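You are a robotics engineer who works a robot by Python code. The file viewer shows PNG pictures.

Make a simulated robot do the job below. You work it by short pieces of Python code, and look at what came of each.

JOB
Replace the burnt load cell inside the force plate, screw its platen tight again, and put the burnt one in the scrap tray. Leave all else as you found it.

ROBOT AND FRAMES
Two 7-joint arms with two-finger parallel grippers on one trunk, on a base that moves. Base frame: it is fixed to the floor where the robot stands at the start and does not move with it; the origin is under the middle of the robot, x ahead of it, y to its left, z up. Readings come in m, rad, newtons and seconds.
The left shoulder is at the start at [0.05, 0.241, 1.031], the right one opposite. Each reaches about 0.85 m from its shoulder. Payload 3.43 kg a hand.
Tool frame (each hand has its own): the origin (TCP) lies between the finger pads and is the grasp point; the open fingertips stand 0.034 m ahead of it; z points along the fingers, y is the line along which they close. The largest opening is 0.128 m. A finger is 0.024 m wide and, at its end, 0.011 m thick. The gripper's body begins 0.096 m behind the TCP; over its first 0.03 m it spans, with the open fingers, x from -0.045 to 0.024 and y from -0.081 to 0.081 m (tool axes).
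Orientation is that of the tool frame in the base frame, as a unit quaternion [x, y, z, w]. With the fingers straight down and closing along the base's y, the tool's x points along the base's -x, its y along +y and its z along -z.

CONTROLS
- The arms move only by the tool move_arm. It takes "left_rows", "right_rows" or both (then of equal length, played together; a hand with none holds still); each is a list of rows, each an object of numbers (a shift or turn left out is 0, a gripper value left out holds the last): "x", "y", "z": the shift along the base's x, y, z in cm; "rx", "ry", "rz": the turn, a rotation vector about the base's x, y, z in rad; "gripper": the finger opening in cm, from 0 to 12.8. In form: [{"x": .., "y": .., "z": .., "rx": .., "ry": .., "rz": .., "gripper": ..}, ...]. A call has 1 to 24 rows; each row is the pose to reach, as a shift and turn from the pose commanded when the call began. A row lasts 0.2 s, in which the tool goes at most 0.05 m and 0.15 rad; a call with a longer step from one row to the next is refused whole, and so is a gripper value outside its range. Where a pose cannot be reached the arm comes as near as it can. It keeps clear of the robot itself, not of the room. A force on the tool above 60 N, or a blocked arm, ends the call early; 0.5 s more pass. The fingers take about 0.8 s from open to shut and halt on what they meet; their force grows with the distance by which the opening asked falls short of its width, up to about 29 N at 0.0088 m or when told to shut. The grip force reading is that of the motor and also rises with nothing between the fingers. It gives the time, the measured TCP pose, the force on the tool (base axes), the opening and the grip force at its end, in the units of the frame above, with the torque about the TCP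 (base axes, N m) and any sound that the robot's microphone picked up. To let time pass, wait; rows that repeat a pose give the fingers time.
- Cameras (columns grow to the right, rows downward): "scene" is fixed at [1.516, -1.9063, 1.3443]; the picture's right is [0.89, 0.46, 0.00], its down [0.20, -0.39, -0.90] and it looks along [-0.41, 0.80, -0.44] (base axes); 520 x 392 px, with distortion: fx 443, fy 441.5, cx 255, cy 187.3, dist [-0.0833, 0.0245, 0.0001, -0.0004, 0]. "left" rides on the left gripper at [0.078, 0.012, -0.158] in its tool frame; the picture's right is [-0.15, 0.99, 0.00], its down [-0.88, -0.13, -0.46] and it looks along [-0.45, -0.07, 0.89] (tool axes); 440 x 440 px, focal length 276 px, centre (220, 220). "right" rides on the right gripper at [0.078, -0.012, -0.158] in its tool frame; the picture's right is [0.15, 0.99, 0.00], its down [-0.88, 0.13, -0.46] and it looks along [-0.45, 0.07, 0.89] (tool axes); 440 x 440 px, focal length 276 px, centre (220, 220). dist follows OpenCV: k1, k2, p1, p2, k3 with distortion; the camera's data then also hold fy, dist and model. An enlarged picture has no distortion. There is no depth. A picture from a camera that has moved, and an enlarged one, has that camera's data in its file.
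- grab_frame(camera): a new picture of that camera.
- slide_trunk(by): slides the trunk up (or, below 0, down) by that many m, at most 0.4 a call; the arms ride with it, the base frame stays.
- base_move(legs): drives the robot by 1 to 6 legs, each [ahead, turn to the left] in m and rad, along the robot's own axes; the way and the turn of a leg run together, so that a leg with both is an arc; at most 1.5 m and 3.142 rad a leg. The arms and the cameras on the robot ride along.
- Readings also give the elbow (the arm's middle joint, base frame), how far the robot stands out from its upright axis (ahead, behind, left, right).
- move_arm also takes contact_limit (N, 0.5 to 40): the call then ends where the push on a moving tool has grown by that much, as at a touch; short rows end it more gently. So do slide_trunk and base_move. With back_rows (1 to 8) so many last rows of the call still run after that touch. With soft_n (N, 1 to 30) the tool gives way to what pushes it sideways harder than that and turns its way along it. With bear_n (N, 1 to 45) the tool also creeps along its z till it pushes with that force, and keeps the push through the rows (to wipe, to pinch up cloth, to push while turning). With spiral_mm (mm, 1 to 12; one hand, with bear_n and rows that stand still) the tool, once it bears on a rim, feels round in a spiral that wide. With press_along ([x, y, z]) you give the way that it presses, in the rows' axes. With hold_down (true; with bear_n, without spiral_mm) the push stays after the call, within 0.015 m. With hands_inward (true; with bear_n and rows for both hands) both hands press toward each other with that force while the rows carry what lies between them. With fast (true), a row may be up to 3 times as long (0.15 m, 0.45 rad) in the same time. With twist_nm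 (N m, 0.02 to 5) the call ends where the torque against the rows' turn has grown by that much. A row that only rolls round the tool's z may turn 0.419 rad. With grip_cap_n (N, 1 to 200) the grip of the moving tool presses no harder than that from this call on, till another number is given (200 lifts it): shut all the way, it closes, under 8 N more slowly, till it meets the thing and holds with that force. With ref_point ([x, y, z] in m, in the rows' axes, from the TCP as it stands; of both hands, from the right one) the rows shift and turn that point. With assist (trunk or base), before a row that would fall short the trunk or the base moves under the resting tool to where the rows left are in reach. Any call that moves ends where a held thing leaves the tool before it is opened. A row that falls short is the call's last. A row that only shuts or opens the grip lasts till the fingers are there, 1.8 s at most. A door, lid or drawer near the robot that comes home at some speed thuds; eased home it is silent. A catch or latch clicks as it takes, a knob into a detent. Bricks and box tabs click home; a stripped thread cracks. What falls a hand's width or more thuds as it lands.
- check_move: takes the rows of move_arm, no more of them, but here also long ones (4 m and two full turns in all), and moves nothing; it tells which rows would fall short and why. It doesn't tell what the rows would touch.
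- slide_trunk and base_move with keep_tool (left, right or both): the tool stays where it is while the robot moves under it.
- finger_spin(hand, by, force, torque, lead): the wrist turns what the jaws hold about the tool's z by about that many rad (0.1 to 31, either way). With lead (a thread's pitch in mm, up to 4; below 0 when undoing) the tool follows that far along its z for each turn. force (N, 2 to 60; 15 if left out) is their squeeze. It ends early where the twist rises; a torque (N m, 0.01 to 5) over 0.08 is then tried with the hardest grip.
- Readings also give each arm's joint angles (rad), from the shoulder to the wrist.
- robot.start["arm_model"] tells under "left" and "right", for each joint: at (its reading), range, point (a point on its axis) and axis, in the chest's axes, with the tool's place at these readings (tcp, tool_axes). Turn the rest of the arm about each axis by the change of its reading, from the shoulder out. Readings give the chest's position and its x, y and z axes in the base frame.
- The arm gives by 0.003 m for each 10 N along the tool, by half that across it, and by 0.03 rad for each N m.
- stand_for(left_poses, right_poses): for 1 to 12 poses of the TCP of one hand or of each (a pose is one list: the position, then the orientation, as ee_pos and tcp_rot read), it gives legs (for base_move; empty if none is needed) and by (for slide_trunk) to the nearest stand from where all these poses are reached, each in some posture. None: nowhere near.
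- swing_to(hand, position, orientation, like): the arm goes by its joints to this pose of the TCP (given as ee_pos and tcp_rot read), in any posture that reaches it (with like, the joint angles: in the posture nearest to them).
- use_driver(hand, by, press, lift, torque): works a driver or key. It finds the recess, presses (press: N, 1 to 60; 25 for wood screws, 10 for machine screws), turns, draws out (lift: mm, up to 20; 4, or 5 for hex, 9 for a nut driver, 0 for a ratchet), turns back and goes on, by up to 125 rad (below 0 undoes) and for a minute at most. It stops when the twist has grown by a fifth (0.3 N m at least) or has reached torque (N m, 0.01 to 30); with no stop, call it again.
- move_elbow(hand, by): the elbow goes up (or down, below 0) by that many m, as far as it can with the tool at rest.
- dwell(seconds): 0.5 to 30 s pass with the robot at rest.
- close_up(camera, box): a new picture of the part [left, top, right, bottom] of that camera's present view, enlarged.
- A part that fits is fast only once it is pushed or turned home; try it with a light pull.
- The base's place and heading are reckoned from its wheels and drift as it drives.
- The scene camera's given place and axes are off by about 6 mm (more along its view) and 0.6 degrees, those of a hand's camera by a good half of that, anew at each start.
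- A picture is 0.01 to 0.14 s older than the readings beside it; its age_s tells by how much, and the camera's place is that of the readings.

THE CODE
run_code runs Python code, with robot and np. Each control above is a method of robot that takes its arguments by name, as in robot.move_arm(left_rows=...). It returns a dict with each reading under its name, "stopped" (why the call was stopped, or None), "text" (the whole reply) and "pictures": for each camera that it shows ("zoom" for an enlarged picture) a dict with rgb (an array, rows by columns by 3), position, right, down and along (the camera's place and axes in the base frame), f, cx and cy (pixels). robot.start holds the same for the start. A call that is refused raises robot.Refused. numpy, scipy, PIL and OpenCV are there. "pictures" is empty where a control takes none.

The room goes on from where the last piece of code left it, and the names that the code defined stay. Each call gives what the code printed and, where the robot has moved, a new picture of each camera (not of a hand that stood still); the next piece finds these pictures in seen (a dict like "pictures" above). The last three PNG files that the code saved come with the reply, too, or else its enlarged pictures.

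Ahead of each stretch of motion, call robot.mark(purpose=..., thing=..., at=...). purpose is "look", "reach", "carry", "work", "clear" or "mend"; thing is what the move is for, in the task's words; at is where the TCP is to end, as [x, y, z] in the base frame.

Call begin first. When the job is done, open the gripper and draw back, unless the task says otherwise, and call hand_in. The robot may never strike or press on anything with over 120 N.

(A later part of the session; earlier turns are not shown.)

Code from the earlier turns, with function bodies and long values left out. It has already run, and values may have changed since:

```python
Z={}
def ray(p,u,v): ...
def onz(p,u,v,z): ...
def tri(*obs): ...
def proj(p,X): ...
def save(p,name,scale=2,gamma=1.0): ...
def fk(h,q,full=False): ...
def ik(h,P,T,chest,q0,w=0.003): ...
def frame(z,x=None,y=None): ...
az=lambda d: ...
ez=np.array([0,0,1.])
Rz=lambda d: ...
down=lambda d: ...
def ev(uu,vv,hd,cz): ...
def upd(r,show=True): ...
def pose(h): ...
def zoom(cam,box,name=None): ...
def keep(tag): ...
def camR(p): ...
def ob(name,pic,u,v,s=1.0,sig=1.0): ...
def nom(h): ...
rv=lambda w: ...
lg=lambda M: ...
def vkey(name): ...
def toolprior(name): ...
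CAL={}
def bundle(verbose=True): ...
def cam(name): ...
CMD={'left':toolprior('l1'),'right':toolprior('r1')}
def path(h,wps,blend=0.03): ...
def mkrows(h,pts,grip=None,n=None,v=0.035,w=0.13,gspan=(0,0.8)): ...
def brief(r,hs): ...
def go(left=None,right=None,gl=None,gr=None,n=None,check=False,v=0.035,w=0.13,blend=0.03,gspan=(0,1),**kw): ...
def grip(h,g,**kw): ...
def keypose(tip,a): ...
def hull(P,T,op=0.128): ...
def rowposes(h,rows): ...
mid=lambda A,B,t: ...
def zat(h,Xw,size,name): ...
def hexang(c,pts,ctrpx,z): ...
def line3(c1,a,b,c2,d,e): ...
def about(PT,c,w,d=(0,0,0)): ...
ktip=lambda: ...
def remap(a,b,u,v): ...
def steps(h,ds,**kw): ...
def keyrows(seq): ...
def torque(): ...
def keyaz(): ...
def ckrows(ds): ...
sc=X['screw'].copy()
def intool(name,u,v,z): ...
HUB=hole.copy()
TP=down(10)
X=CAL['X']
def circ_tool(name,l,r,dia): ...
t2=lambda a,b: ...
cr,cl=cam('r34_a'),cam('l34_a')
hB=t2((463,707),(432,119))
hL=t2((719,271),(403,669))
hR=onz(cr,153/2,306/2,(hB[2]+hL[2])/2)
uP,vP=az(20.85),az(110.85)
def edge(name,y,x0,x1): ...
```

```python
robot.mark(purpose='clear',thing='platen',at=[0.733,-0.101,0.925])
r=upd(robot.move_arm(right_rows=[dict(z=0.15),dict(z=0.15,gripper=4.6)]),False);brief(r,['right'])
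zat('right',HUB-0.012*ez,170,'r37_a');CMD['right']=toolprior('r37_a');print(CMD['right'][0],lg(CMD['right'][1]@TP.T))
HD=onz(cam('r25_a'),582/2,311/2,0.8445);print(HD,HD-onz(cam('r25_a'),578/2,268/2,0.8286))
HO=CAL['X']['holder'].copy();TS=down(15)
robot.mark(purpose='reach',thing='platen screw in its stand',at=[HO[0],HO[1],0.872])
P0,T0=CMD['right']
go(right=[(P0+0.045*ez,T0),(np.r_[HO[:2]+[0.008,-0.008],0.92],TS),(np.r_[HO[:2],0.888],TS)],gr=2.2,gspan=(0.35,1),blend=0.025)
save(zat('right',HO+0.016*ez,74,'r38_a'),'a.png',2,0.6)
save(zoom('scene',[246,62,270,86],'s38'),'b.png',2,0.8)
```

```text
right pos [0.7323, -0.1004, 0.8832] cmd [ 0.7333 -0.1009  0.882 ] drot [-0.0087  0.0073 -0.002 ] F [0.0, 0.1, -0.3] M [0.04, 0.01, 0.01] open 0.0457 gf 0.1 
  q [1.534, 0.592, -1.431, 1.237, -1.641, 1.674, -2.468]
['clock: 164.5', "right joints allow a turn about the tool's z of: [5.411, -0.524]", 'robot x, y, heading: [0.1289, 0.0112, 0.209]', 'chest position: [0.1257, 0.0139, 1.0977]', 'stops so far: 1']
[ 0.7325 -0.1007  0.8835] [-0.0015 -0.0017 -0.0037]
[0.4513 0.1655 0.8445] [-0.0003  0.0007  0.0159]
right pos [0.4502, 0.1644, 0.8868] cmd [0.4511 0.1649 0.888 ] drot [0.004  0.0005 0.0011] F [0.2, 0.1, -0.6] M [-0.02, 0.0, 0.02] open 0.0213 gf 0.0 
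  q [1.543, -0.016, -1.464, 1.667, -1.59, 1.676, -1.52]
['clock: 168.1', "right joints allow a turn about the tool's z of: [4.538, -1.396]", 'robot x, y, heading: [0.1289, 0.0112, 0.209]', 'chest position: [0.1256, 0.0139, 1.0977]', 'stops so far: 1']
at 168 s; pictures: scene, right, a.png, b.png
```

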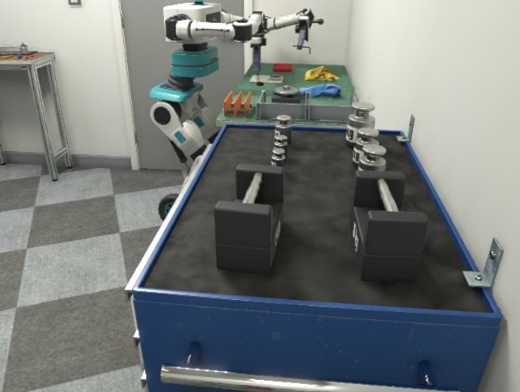

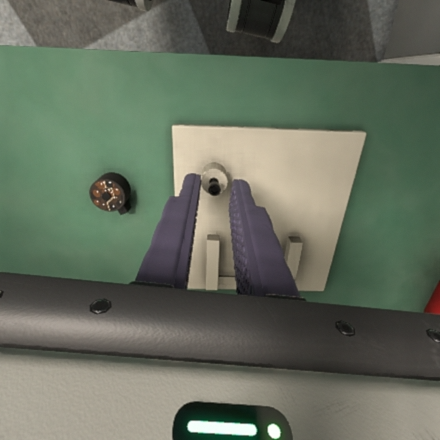

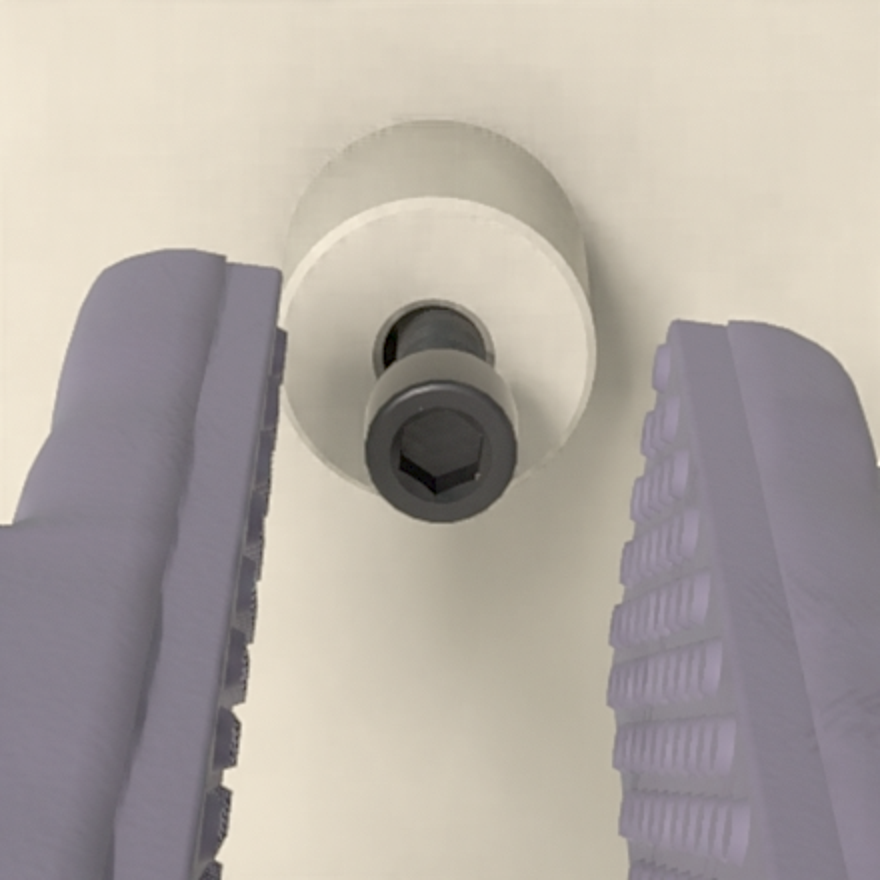

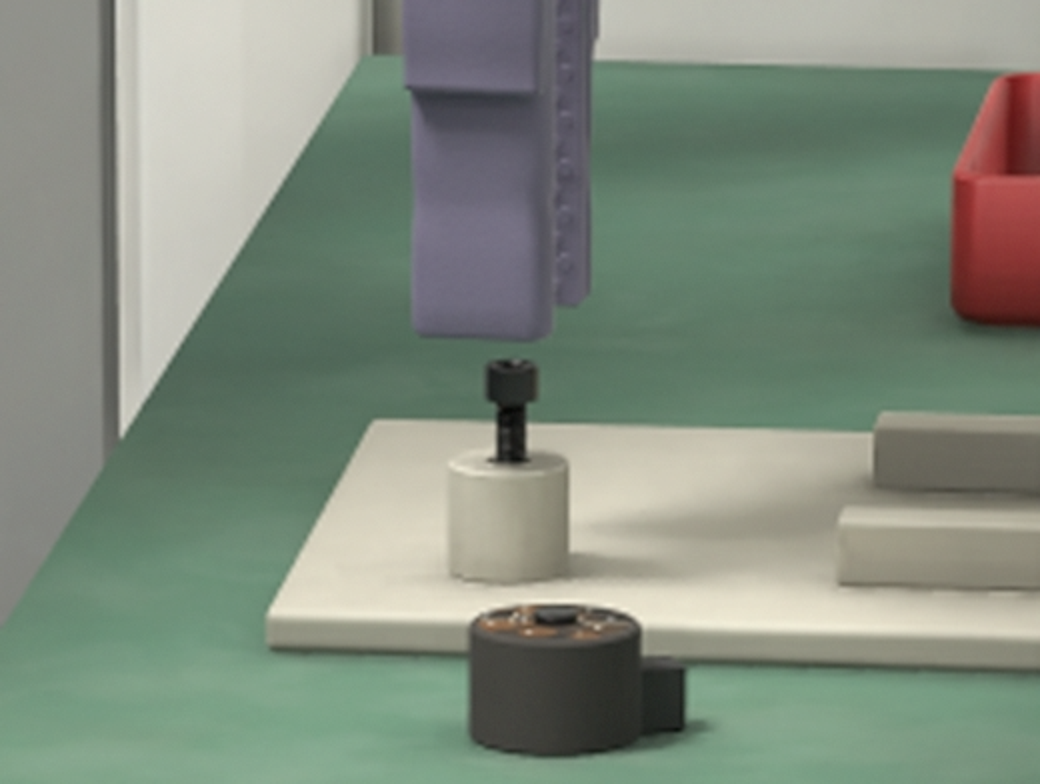

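```python
P,T=cam('r38_a')['tool'];hT=intool('r38_a',441,451,0.0420);print(hT,P+T@hT)
dd=T@(hT-[0,0,0.0294])
go(right=[(CMD['right'][0]+dd,TS)],gr=1.6,n=4)
grip('right',0,grip_cap_n=20)
p=zoom('right',[178,150,252,224],'r39_a');save(p,'a.png',2,0.6)
save(zoom('scene',[246,62,270,86],'s39'),'b.png',2,0.8)
```

```text
[-0.0015 -0.0005  0.042 ] [0.4513 0.165  0.8457]
right pos [0.451, 0.1646, 0.8767] cmd [0.4527 0.1648 0.8754] drot [0.006  0.0008 0.0011] F [0.3, -0.5, 0.0] M [0.0, 0.0, 0.0] open 0.0154 gf 0.1 
  q [1.527, -0.009, -1.482, 1.667, -1.607, 1.66, -1.527]
['clock: 169.2', "right joints allow a turn about the tool's z of: [4.538, -1.396]", 'robot x, y, heading: [0.1289, 0.0112, 0.209]', 'chest position: [0.1256, 0.0139, 1.0977]', 'stops so far: 1']
right pos [0.451, 0.1646, 0.8766] cmd [0.4527 0.1648 0.8754] drot [0.006  0.0008 0.0011] F [-0.2, 0.5, -0.8] M [-0.01, 0.01, 0.02] open 0.0078 gf 22.0 
  q [1.527, -0.01, -1.482, 1.665, -1.607, 1.66, -1.527]
['clock: 170.2', "right joints allow a turn about the tool's z of: [4.538, -1.396]", 'robot x, y, heading: [0.1289, 0.0112, 0.209]', 'chest position: [0.1256, 0.0139, 1.0977]', 'stops so far: 1']
at 170 s; pictures: scene, right, a.png, b.png
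```

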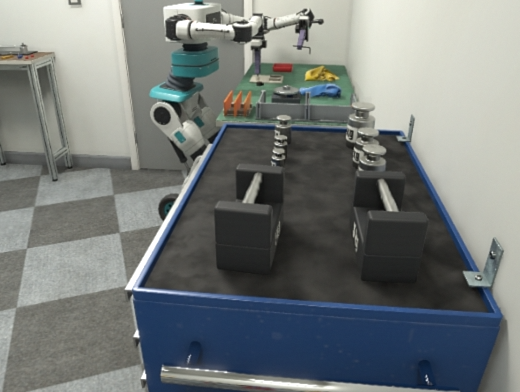

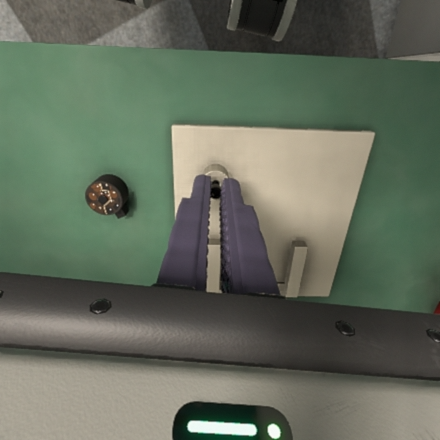

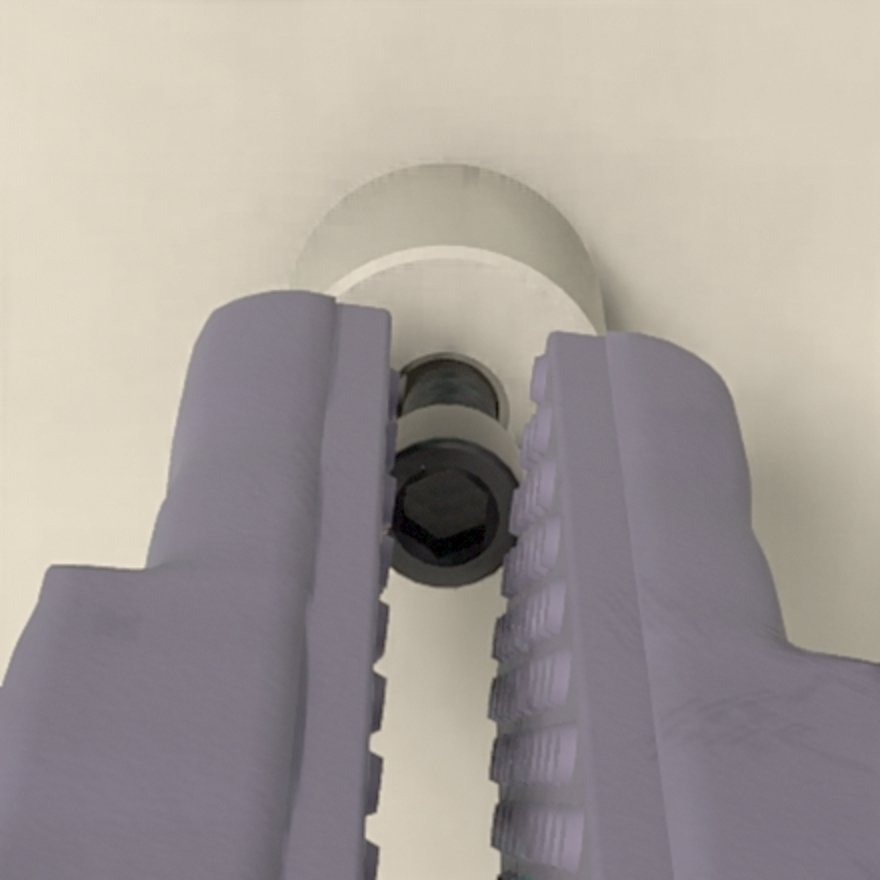

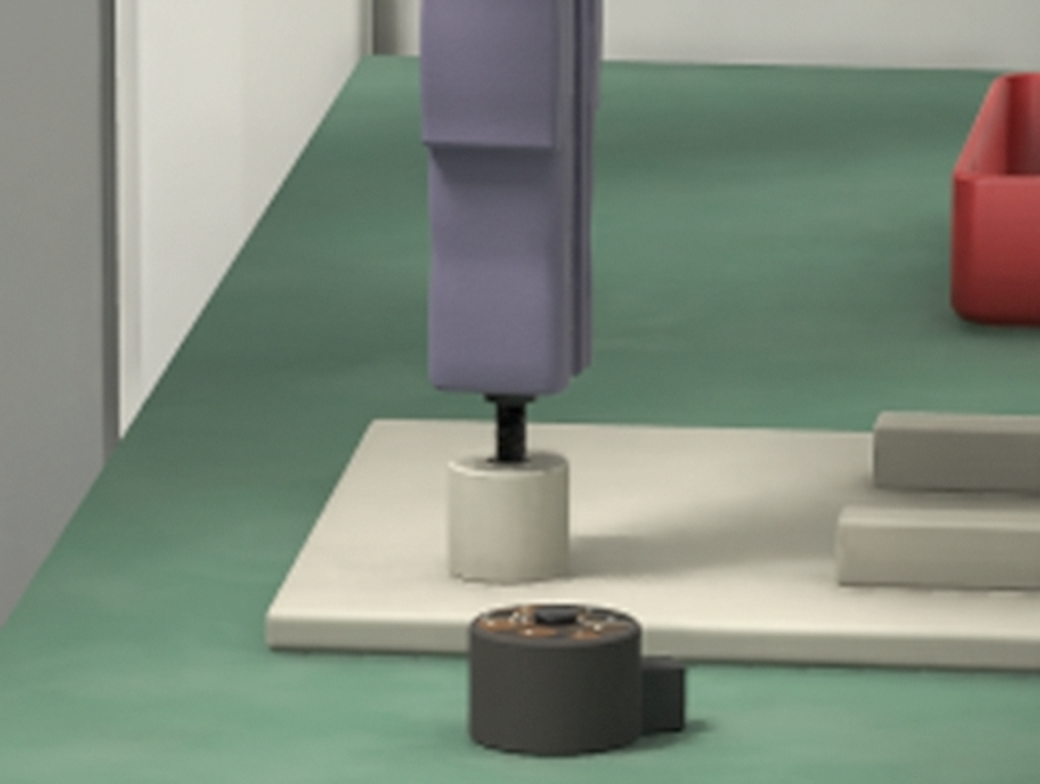

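```python
robot.mark(purpose='mend',thing='platen screw gripped too shallow',at=[0.451,0.165,0.874])
r=upd(robot.move_arm(right_rows=[dict(gripper=1.4),dict(z=-0.12),dict(z=-0.22),dict(z=-0.22,gripper=0)],grip_cap_n=18),False)
CMD['right']=(CMD['right'][0]-0.0022*ez,TS);brief(r,['right'])
p=zoom('right',[178,150,252,224],'r40_a');save(p,'a.png',2,0.6)
save(zoom('scene',[246,62,270,86],'s40'),'b.png',2,0.8)
```

```text
right pos [0.4513, 0.1653, 0.8737] cmd [0.4527 0.1648 0.8732] drot [0.006  0.0008 0.0011] F [0.1, 0.1, 0.2] M [-0.01, -0.01, -0.01] open 0.0084 gf 18.7 
  q [1.524, -0.007, -1.485, 1.669, -1.611, 1.656, -1.529]
['clock: 172.0', "right joints allow a turn about the tool's z of: [4.538, -1.396]", 'robot x, y, heading: [0.1289, 0.0112, 0.209]', 'chest position: [0.1256, 0.0139, 1.0977]', 'stops so far: 1']
at 172 s; pictures: scene, a.png, b.png
```

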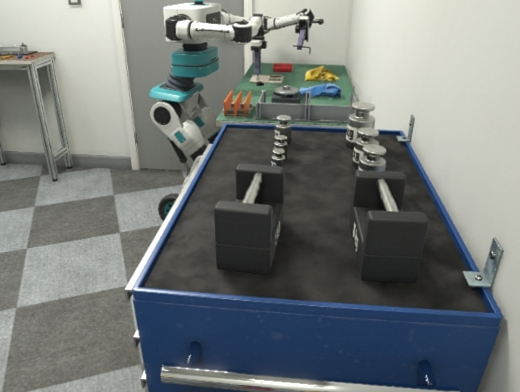

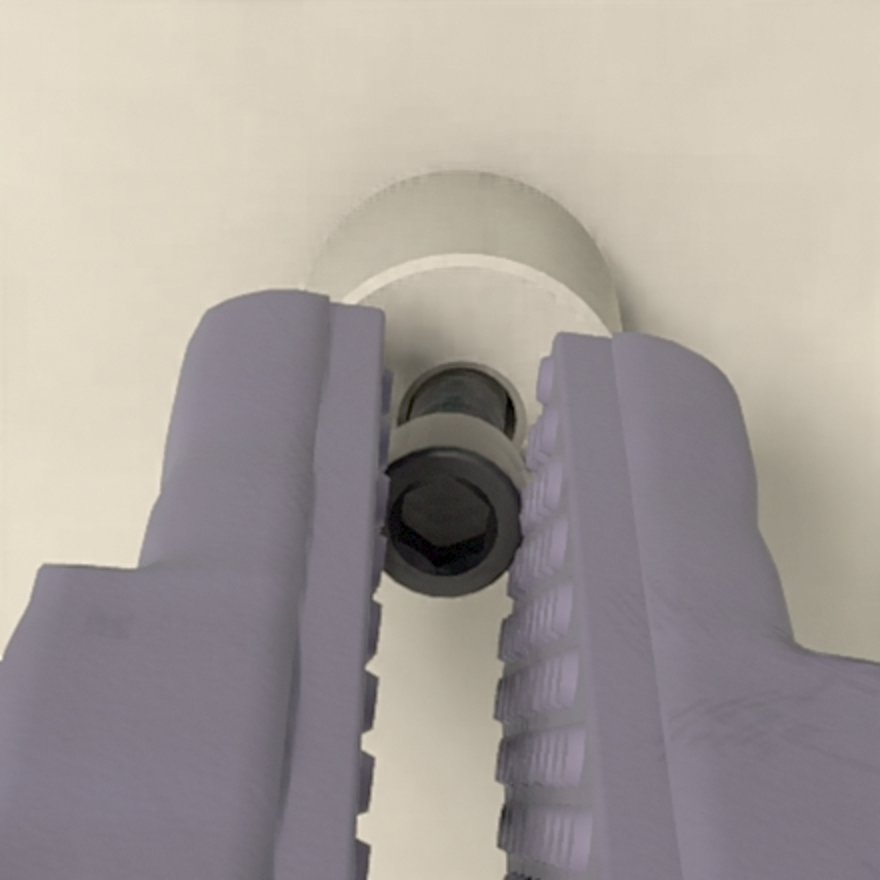

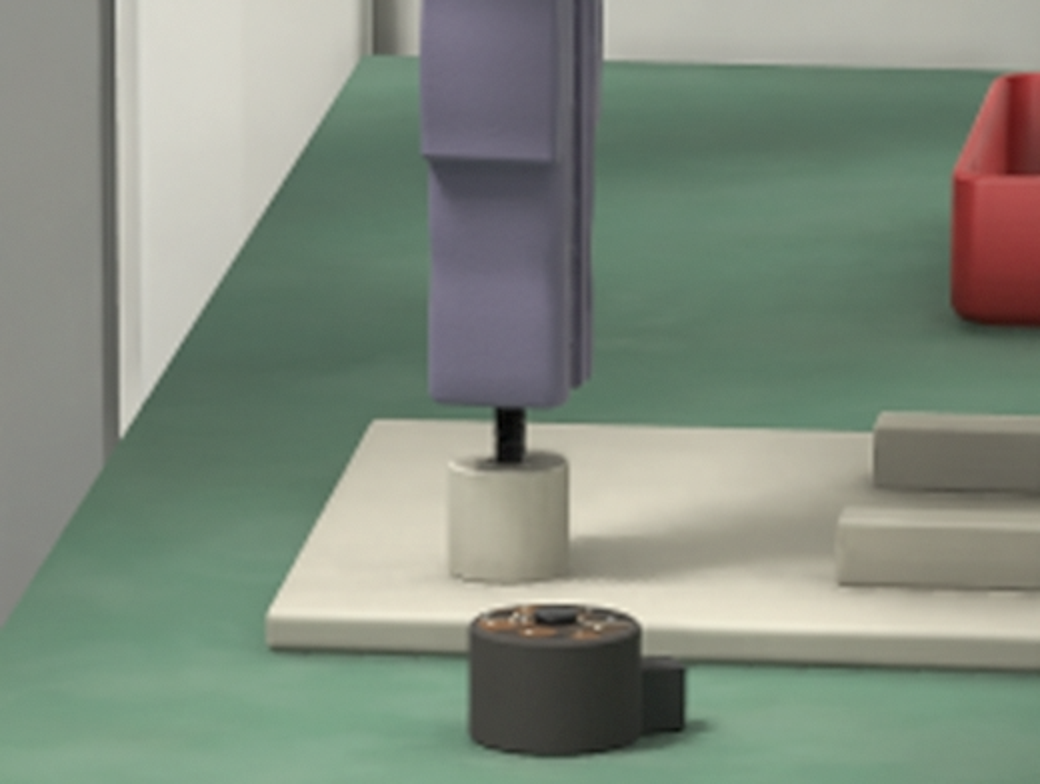

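```python
PS=np.r_[sc[:2],0.937];TS=down(20)
robot.mark(purpose='carry',thing='platen screw into the hub',at=[PS[0],PS[1],0.904])
P0,T0=CMD['right']
pts=path('right',[(P0+0.075*ez,T0),(PS+[-0.004,0.004,0.025],TS),(PS,TS)],0.035);rr=mkrows('right',pts);rr=[{**rr[0],'z':0.15}]+rr
print([(round(r['x'],2),round(r['z'],2)) for r in rr[:6]])
c=robot.check_move(right_rows=rr)['text'];print(c)
if 'every row' in c:
    r=upd(robot.move_arm(right_rows=rr),False);CMD['right']=pts[-1];brief(r,['right'])
p=zoom('right',[178,145,252,219],'r41_a');save(p,'a.png',2,0.5)
save(zat('left',sc+0.015*ez,50,'l41_a'),'c.png',2,0.7)
save(zoom('scene',[274,76,298,100],'s41'),'b.png',2,0.8)
```

```text
[(0.0, 0.15), (0.0, 0.59), (0.0, 2.37), (0.11, 5.33), (1.93, 7.54), (4.51, 7.73)]
every row is in reach
right pos [0.7325, -0.1044, 0.9358] cmd [ 0.7325 -0.1011  0.937 ] drot [ 0.0043 -0.0013  0.0049] F [0.8, -0.5, 0.1] M [0.0, -0.01, 0.05] open 0.0083 gf 18.3 
  q [1.634, 0.586, -1.426, 1.211, -1.583, 1.756, -2.662]
['clock: 175.9', "right joints allow a turn about the tool's z of: [5.585, -0.349]", 'robot x, y, heading: [0.1289, 0.0112, 0.209]', 'chest position: [0.1255, 0.0124, 1.097]', 'stops so far: 1']
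at 176 s; pictures: scene, right, a.png, c.png, b.png
```

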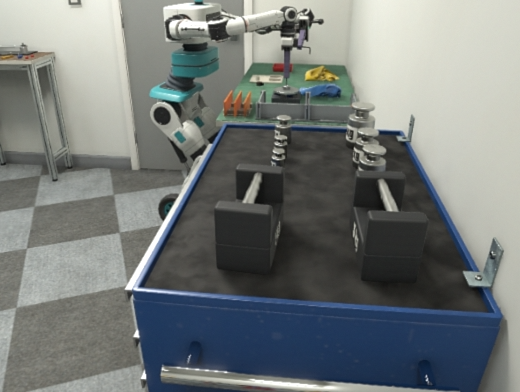

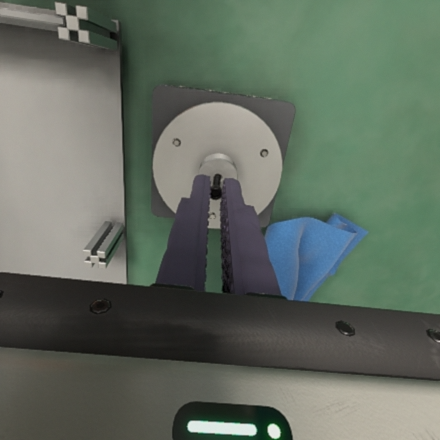

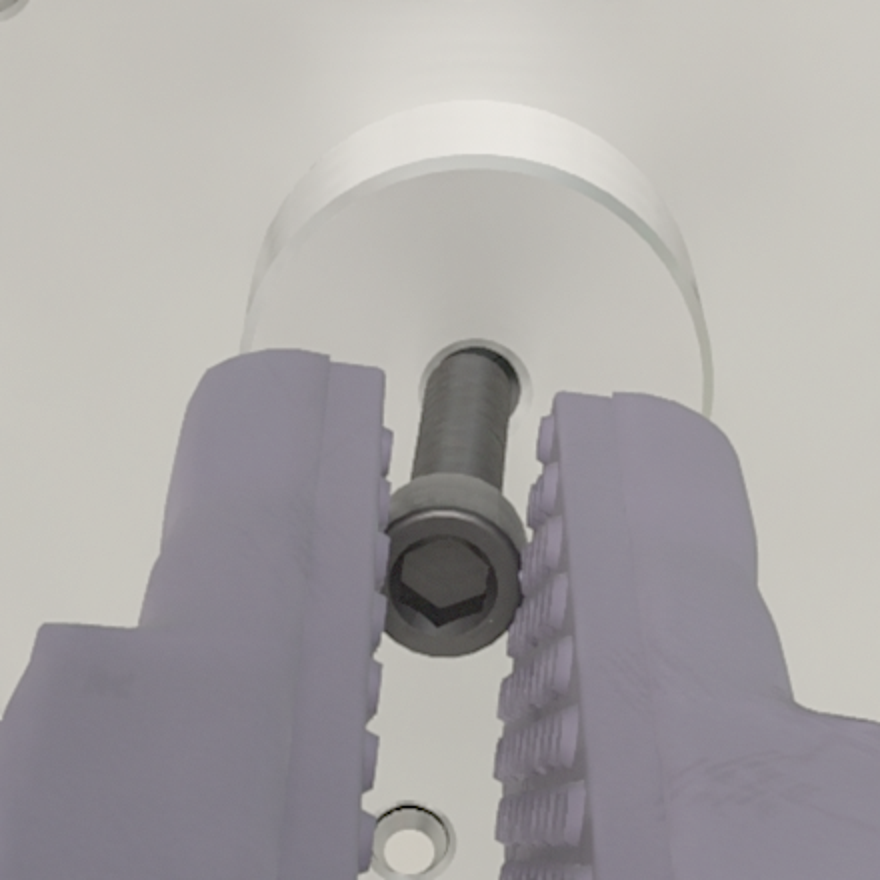

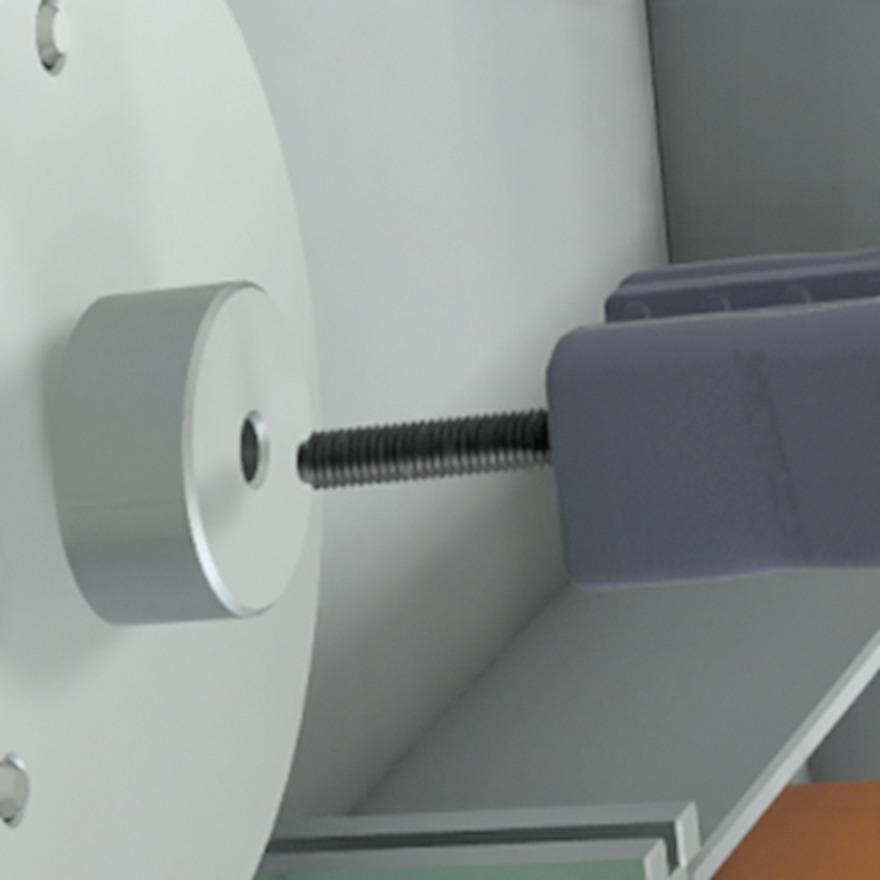

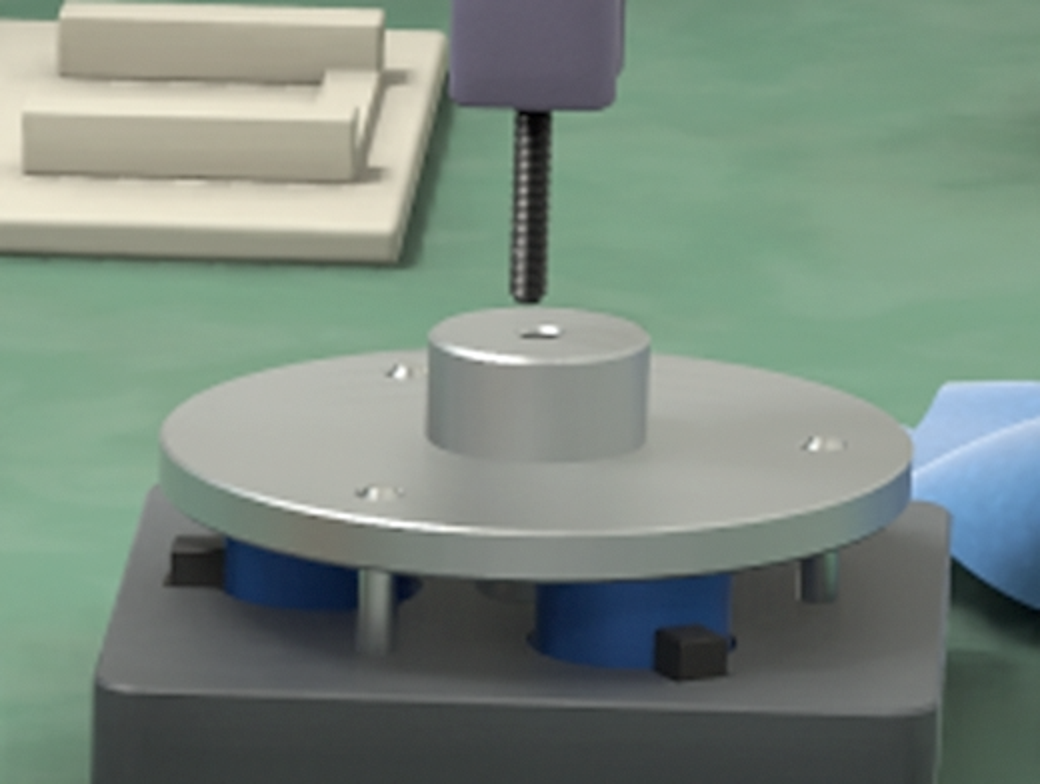

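```python
cr,cl=cam('r41_a'),cam('l41_a');P,T=cr['tool']
tp=t2((469,391),(317,460));hole=t2((475,392),(255,450))
tipT=T.T@(tp-P);headT=intool('r41_a',443,583,tipT[2]-0.035);tipT2=intool('r41_a',469,391,tipT[2])
print('hole',hole,'hole-tip',hole-tp,'tipT',tipT,tipT2,'headT',headT,'tip-head',T@(tipT2-headT),'tool z',T[:,2])
```

```text
hole [ 0.7333 -0.1019  0.8645] hole-tip [ 0.0016  0.0015 -0.0065] tipT [0.0003 0.0015 0.0656] [0.0004 0.0015 0.0656] headT [-0.     -0.0001  0.0306] tip-head [-0.0009  0.0014 -0.035 ] tool z [ 0.001   0.0026 -1.    ]
at 176 s; pictures: none, as the robot has not moved
```

```python
a=np.array([0.0016,0.0015]);b=np.array([0.0007,0.0028])
seq=[(0.7*a,-0.0005),(a,-0.002),(a,-0.004),(a,-0.006),(a,-0.008),(0.8*a+0.2*b,-0.011),(0.5*a+0.5*b,-0.014),(0.2*a+0.8*b,-0.0175),(b,-0.021),(b,-0.024),(b,-0.027),(b,-0.029),(b,-0.031),(b,-0.0325),(b,-0.034)]
steps('right',[(p[0],p[1],z) for p,z in seq],contact_limit=5)
p=zoom('right',[178,145,252,219],'r42_a');save(p,'a.png',2,0.5)
save(zat('left',sc+0.015*ez,50,'l42_a'),'c.png',2,0.7)
```

```text
right pos [0.7335, -0.1003, 0.9308] cmd [ 0.7335 -0.1003  0.9308] drot [0. 0. 0.] F [-0.1, -0.4, 0.4] M [0.01, 0.0, -0.01] open 0.0083 gf 18.3 
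  q [1.625, 0.576, -1.428, 1.204, -1.588, 1.745, -2.66]
['clock: 177.8', "right joints allow a turn about the tool's z of: [5.585, -0.349]", 'robot x, y, heading: [0.1289, 0.0112, 0.209]', 'chest position: [0.1255, 0.0124, 1.097]', 'stops so far: 1', "stopped in row 7 (right hand): the force on the tool changed by as much as was asked; the commanded pose now lies on the row's line, as far along as the tool got"]
at 178 s; pictures: scene, right, a.png, c.png
```

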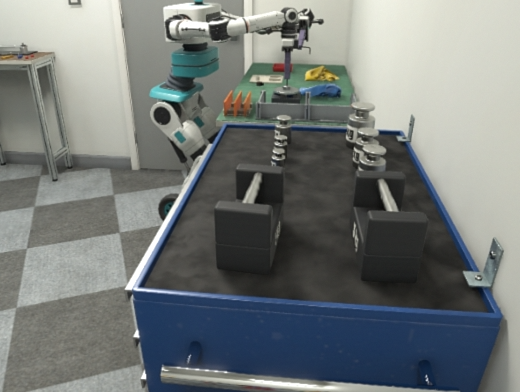

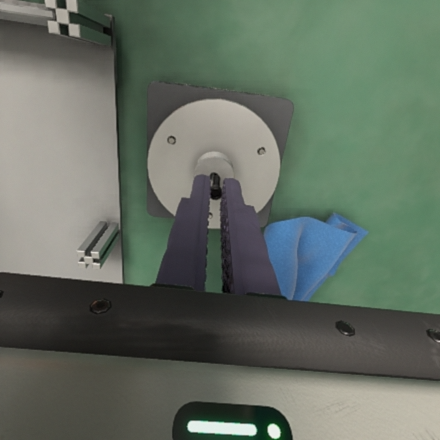

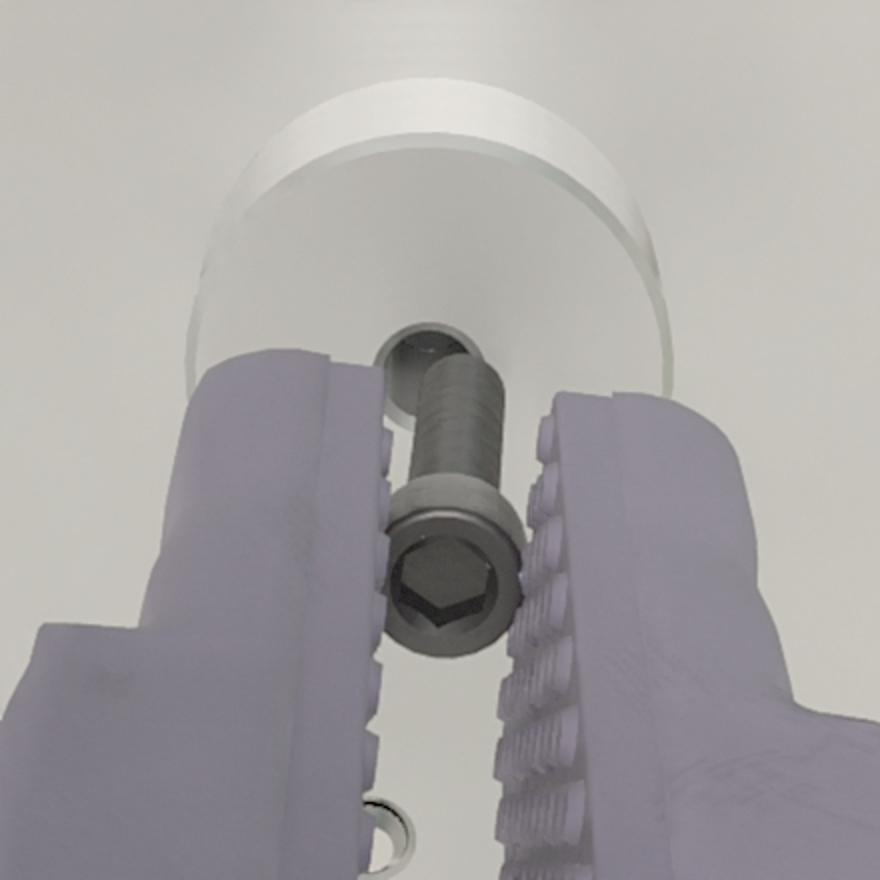

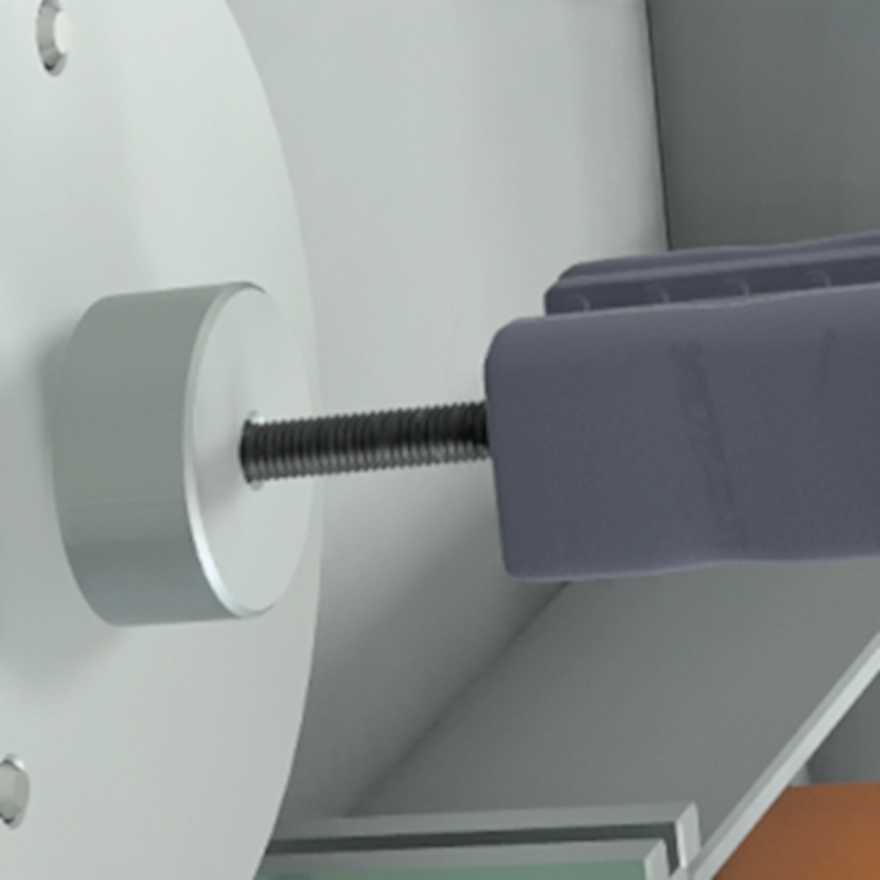

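```python
cr,cl=cam('r42_a'),cam('l42_a');P,T=cr['tool']
tp=t2((462,395),(259,450));hole=t2((429,376),(255,450));d=hole-tp;print(d)
robot.mark(purpose='mend',thing='platen screw tip beside the bore',at=[0.733,-0.103,0.931])
steps('right',[(0.4*d[0],0.4*d[1],0.001),(d[0],d[1],0.001)])
p=zoom('right',[178,145,252,219],'r43_a');save(p,'a.png',2,0.5)
save(zat('left',sc+0.015*ez,50,'l43_a'),'c.png',2,0.7)
```

```text
[ 0.0003 -0.0024 -0.0015]
right pos [0.7343, -0.1026, 0.9324] cmd [ 0.7338 -0.1027  0.9318] drot [0.002  0.0004 0.    ] F [-1.1, -0.3, 0.2] M [-0.02, 0.05, 0.02] open 0.0083 gf 18.7 
  q [1.628, 0.578, -1.428, 1.199, -1.588, 1.749, -2.667]
['clock: 178.4', "right joints allow a turn about the tool's z of: [5.585, -0.349]", 'robot x, y, heading: [0.1289, 0.0112, 0.209]', 'chest position: [0.1256, 0.0124, 1.097]', 'stops so far: 1']
at 178 s; pictures: scene, a.png, c.png
```

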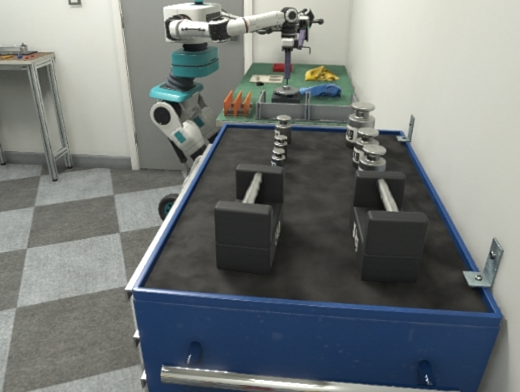

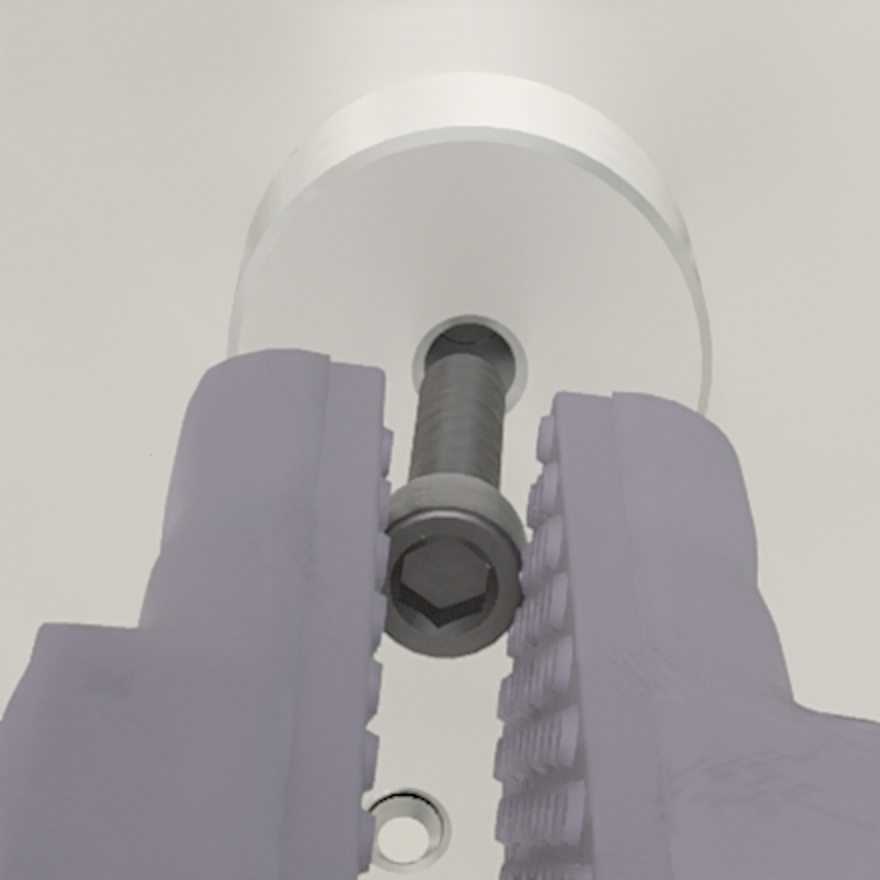

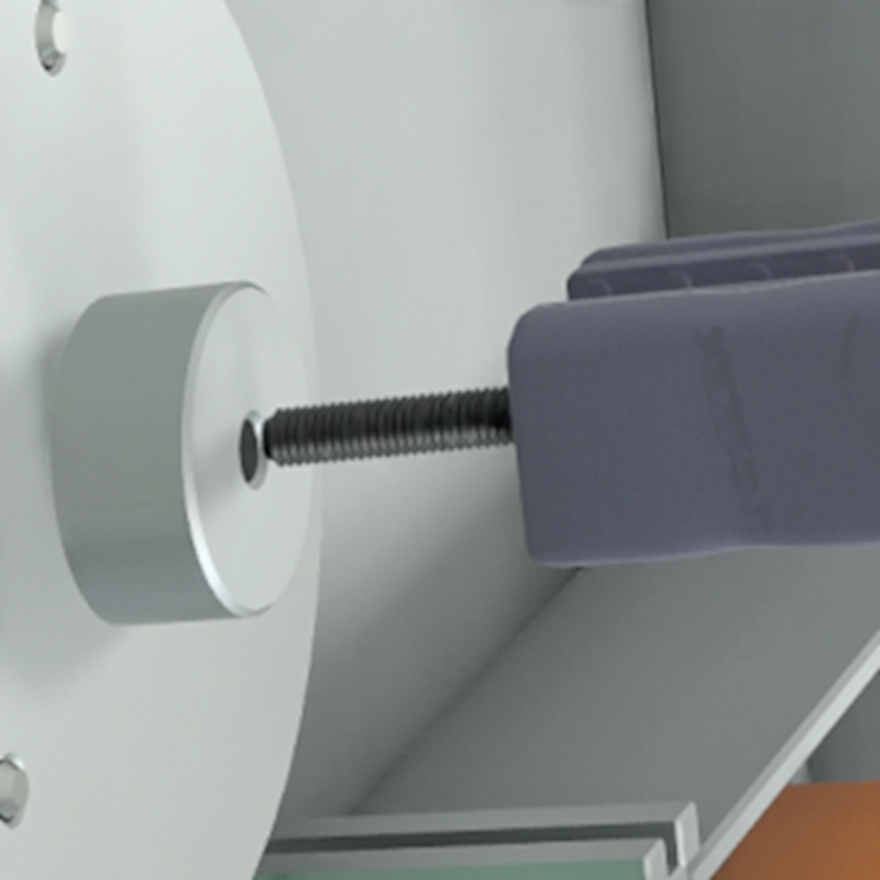

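```python
cr,cl=cam('r43_a'),cam('l43_a')
tp=t2((462,395),(281,436));hole=t2((470,368),(254,450));d=hole-tp;print(d)
robot.mark(purpose='carry',thing='platen screw into the hub',at=[0.733,-0.102,0.905])
a=d[:2]*0.7;b=a+[-0.0004,0.0007]
seq=[(a,0),(a,-0.001),(a,-0.0022),(a,-0.0035),(a,-0.005),(0.8*a+0.2*b,-0.0075),(0.5*a+0.5*b,-0.0105),(0.2*a+0.8*b,-0.014),(b,-0.0175),(b,-0.021),(b,-0.0235),(b,-0.0255),(b,-0.027),(b,-0.0285),(b,-0.030),(b,-0.031)]
steps('right',[(p[0],p[1],z) for p,z in seq],contact_limit=5)
p=zoom('right',[178,145,252,219],'r44_a');save(p,'a.png',2,0.5)
save(zat('left',sc+0.015*ez,50,'l44_a'),'c.png',2,0.7)
```

```text
[-0.0011  0.0001 -0.0031]
right pos [0.7339, -0.1007, 0.9034] cmd [ 0.7339 -0.1007  0.9034] drot [0. 0. 0.] F [-2.1, 2.2, 0.7] M [0.04, 0.06, 0.01] open 0.0083 gf 18.4 
  q [1.58, 0.59, -1.44, 1.223, -1.607, 1.698, -2.658]
['clock: 182.2', "right joints allow a turn about the tool's z of: [5.585, -0.349]", 'robot x, y, heading: [0.1289, 0.0112, 0.209]', 'chest position: [0.1254, 0.0126, 1.097]', 'stops so far: 1', "stopped in row 16 (right hand): the force on the tool changed by as much as was asked; the commanded pose now lies on the row's line, as far along as the tool got"]
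at 182 s; pictures: scene, right, a.png, c.png
```

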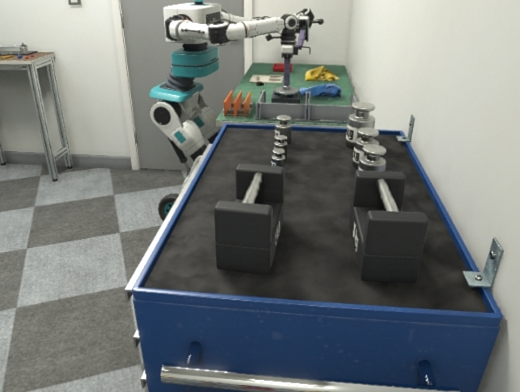

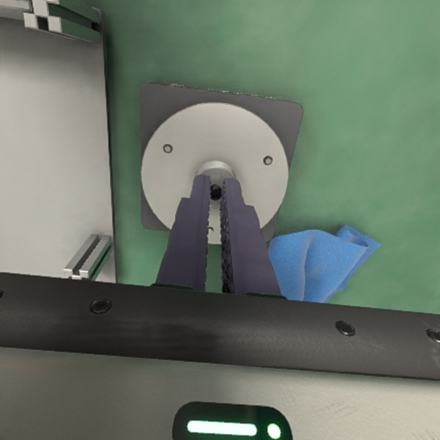

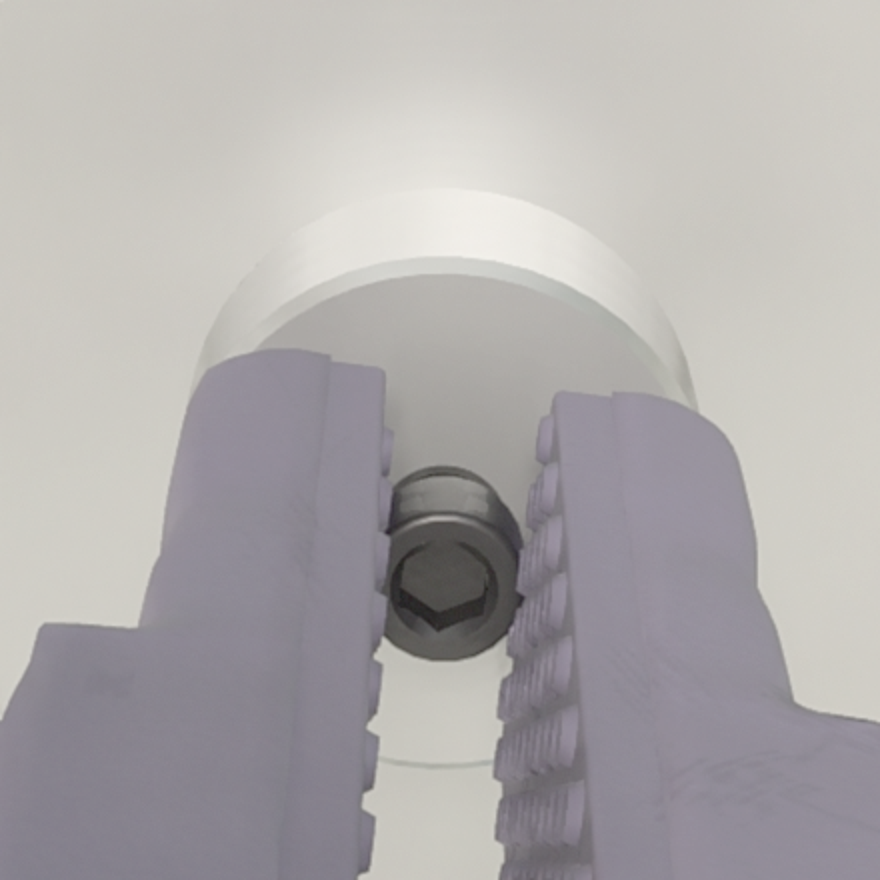

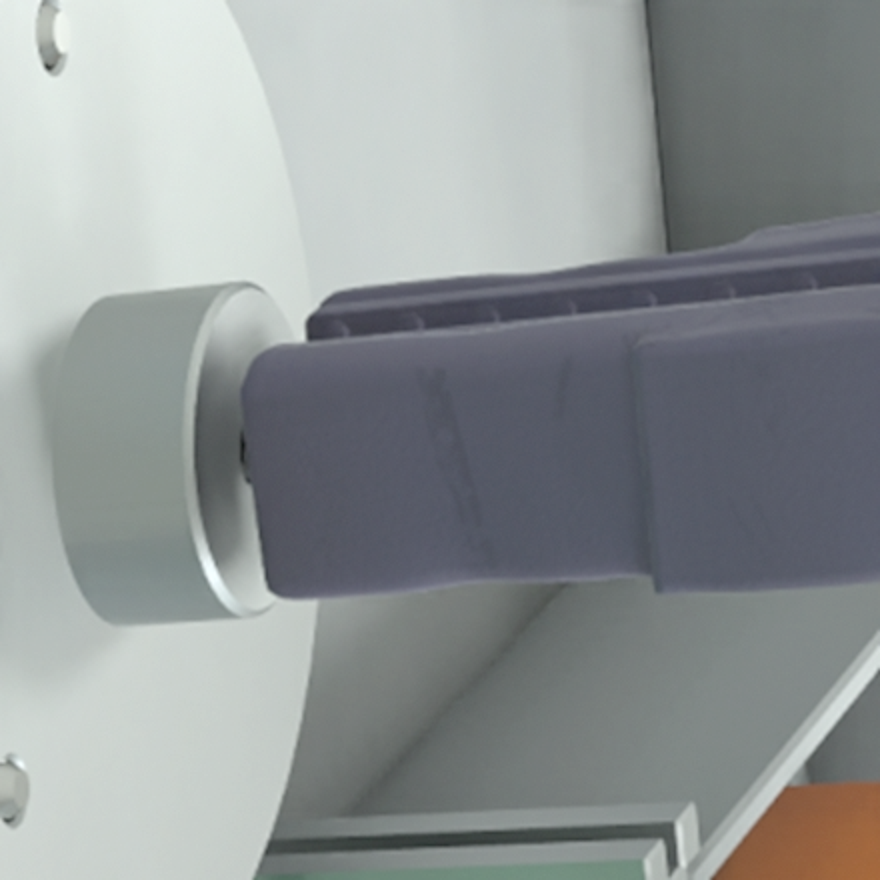

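```python
robot.mark(purpose='work',thing='platen screw: spin it down',at=[0.733,-0.101,0.900])
r=upd(robot.finger_spin(hand='right',by=31,force=15,lead=1.0))
p=zoom('right',[178,145,252,219],'r45_a');save(p,'a.png',2,0.5)
save(zat('left',sc+0.005*ez,50,'l45_a'),'c.png',2,0.7)
save(zoom('scene',[274,76,298,100],'s45'),'b.png',2,0.8)
```

```text
clock: 250.2
left_ee_pos: [0.6406, 0.2704, 0.9969]
left_tcp_rot: [0.861, 0.092, 0.054, 0.497]
left_force: [0.1, -0.8, -0.1]
left_mean force: [0.23, -0.24, 0.06]
left_ft_torque: [0.0, 0.01, -0.04]
left_opening: 0.0044
left_grasp_force: 28.6
left_joint angles: [1.293, 0.771, -1.021, 1.258, -0.929, 1.375, 0.436]
left_elbow: [0.3104, 0.5053, 1.0438]
right_ee_pos: [0.7321, -0.1008, 0.8988]
right_tcp_rot: [0.658, 0.753, 0.0, -0.002]
right_force: [0.3, -0.2, 0.7]
right_mean force: [0.03, -0.04, -0.03]
right_ft_torque: [0.0, 0.04, 0.03]
right_opening: 0.0157
right_grasp_force: 0.1
right_joint angles: [1.517, 0.579, -1.344, 1.222, -1.677, 1.74, -0.871]
right_elbow: [0.52, -0.3095, 1.0877]
trunk travel left (down, up): [-0.268, 0.133]
robot x, y, heading: [0.1289, 0.0112, 0.209]
stands out: [0.656, 0.28, 0.515, 0.463]
chest position: [0.1255, 0.0124, 1.097]
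chest axes: [[0.9789, 0.2043, 0.0], [-0.2043, 0.9789, 0.0], [0.0, 0.0, 1.0]]
stops so far: 1
fingers rolled: 27.716
strokes: 12
stopped: it turns too hard, or the strokes slip, at about 0.10 N m
at 250 s; pictures: scene, right, a.png, c.png, b.png
```

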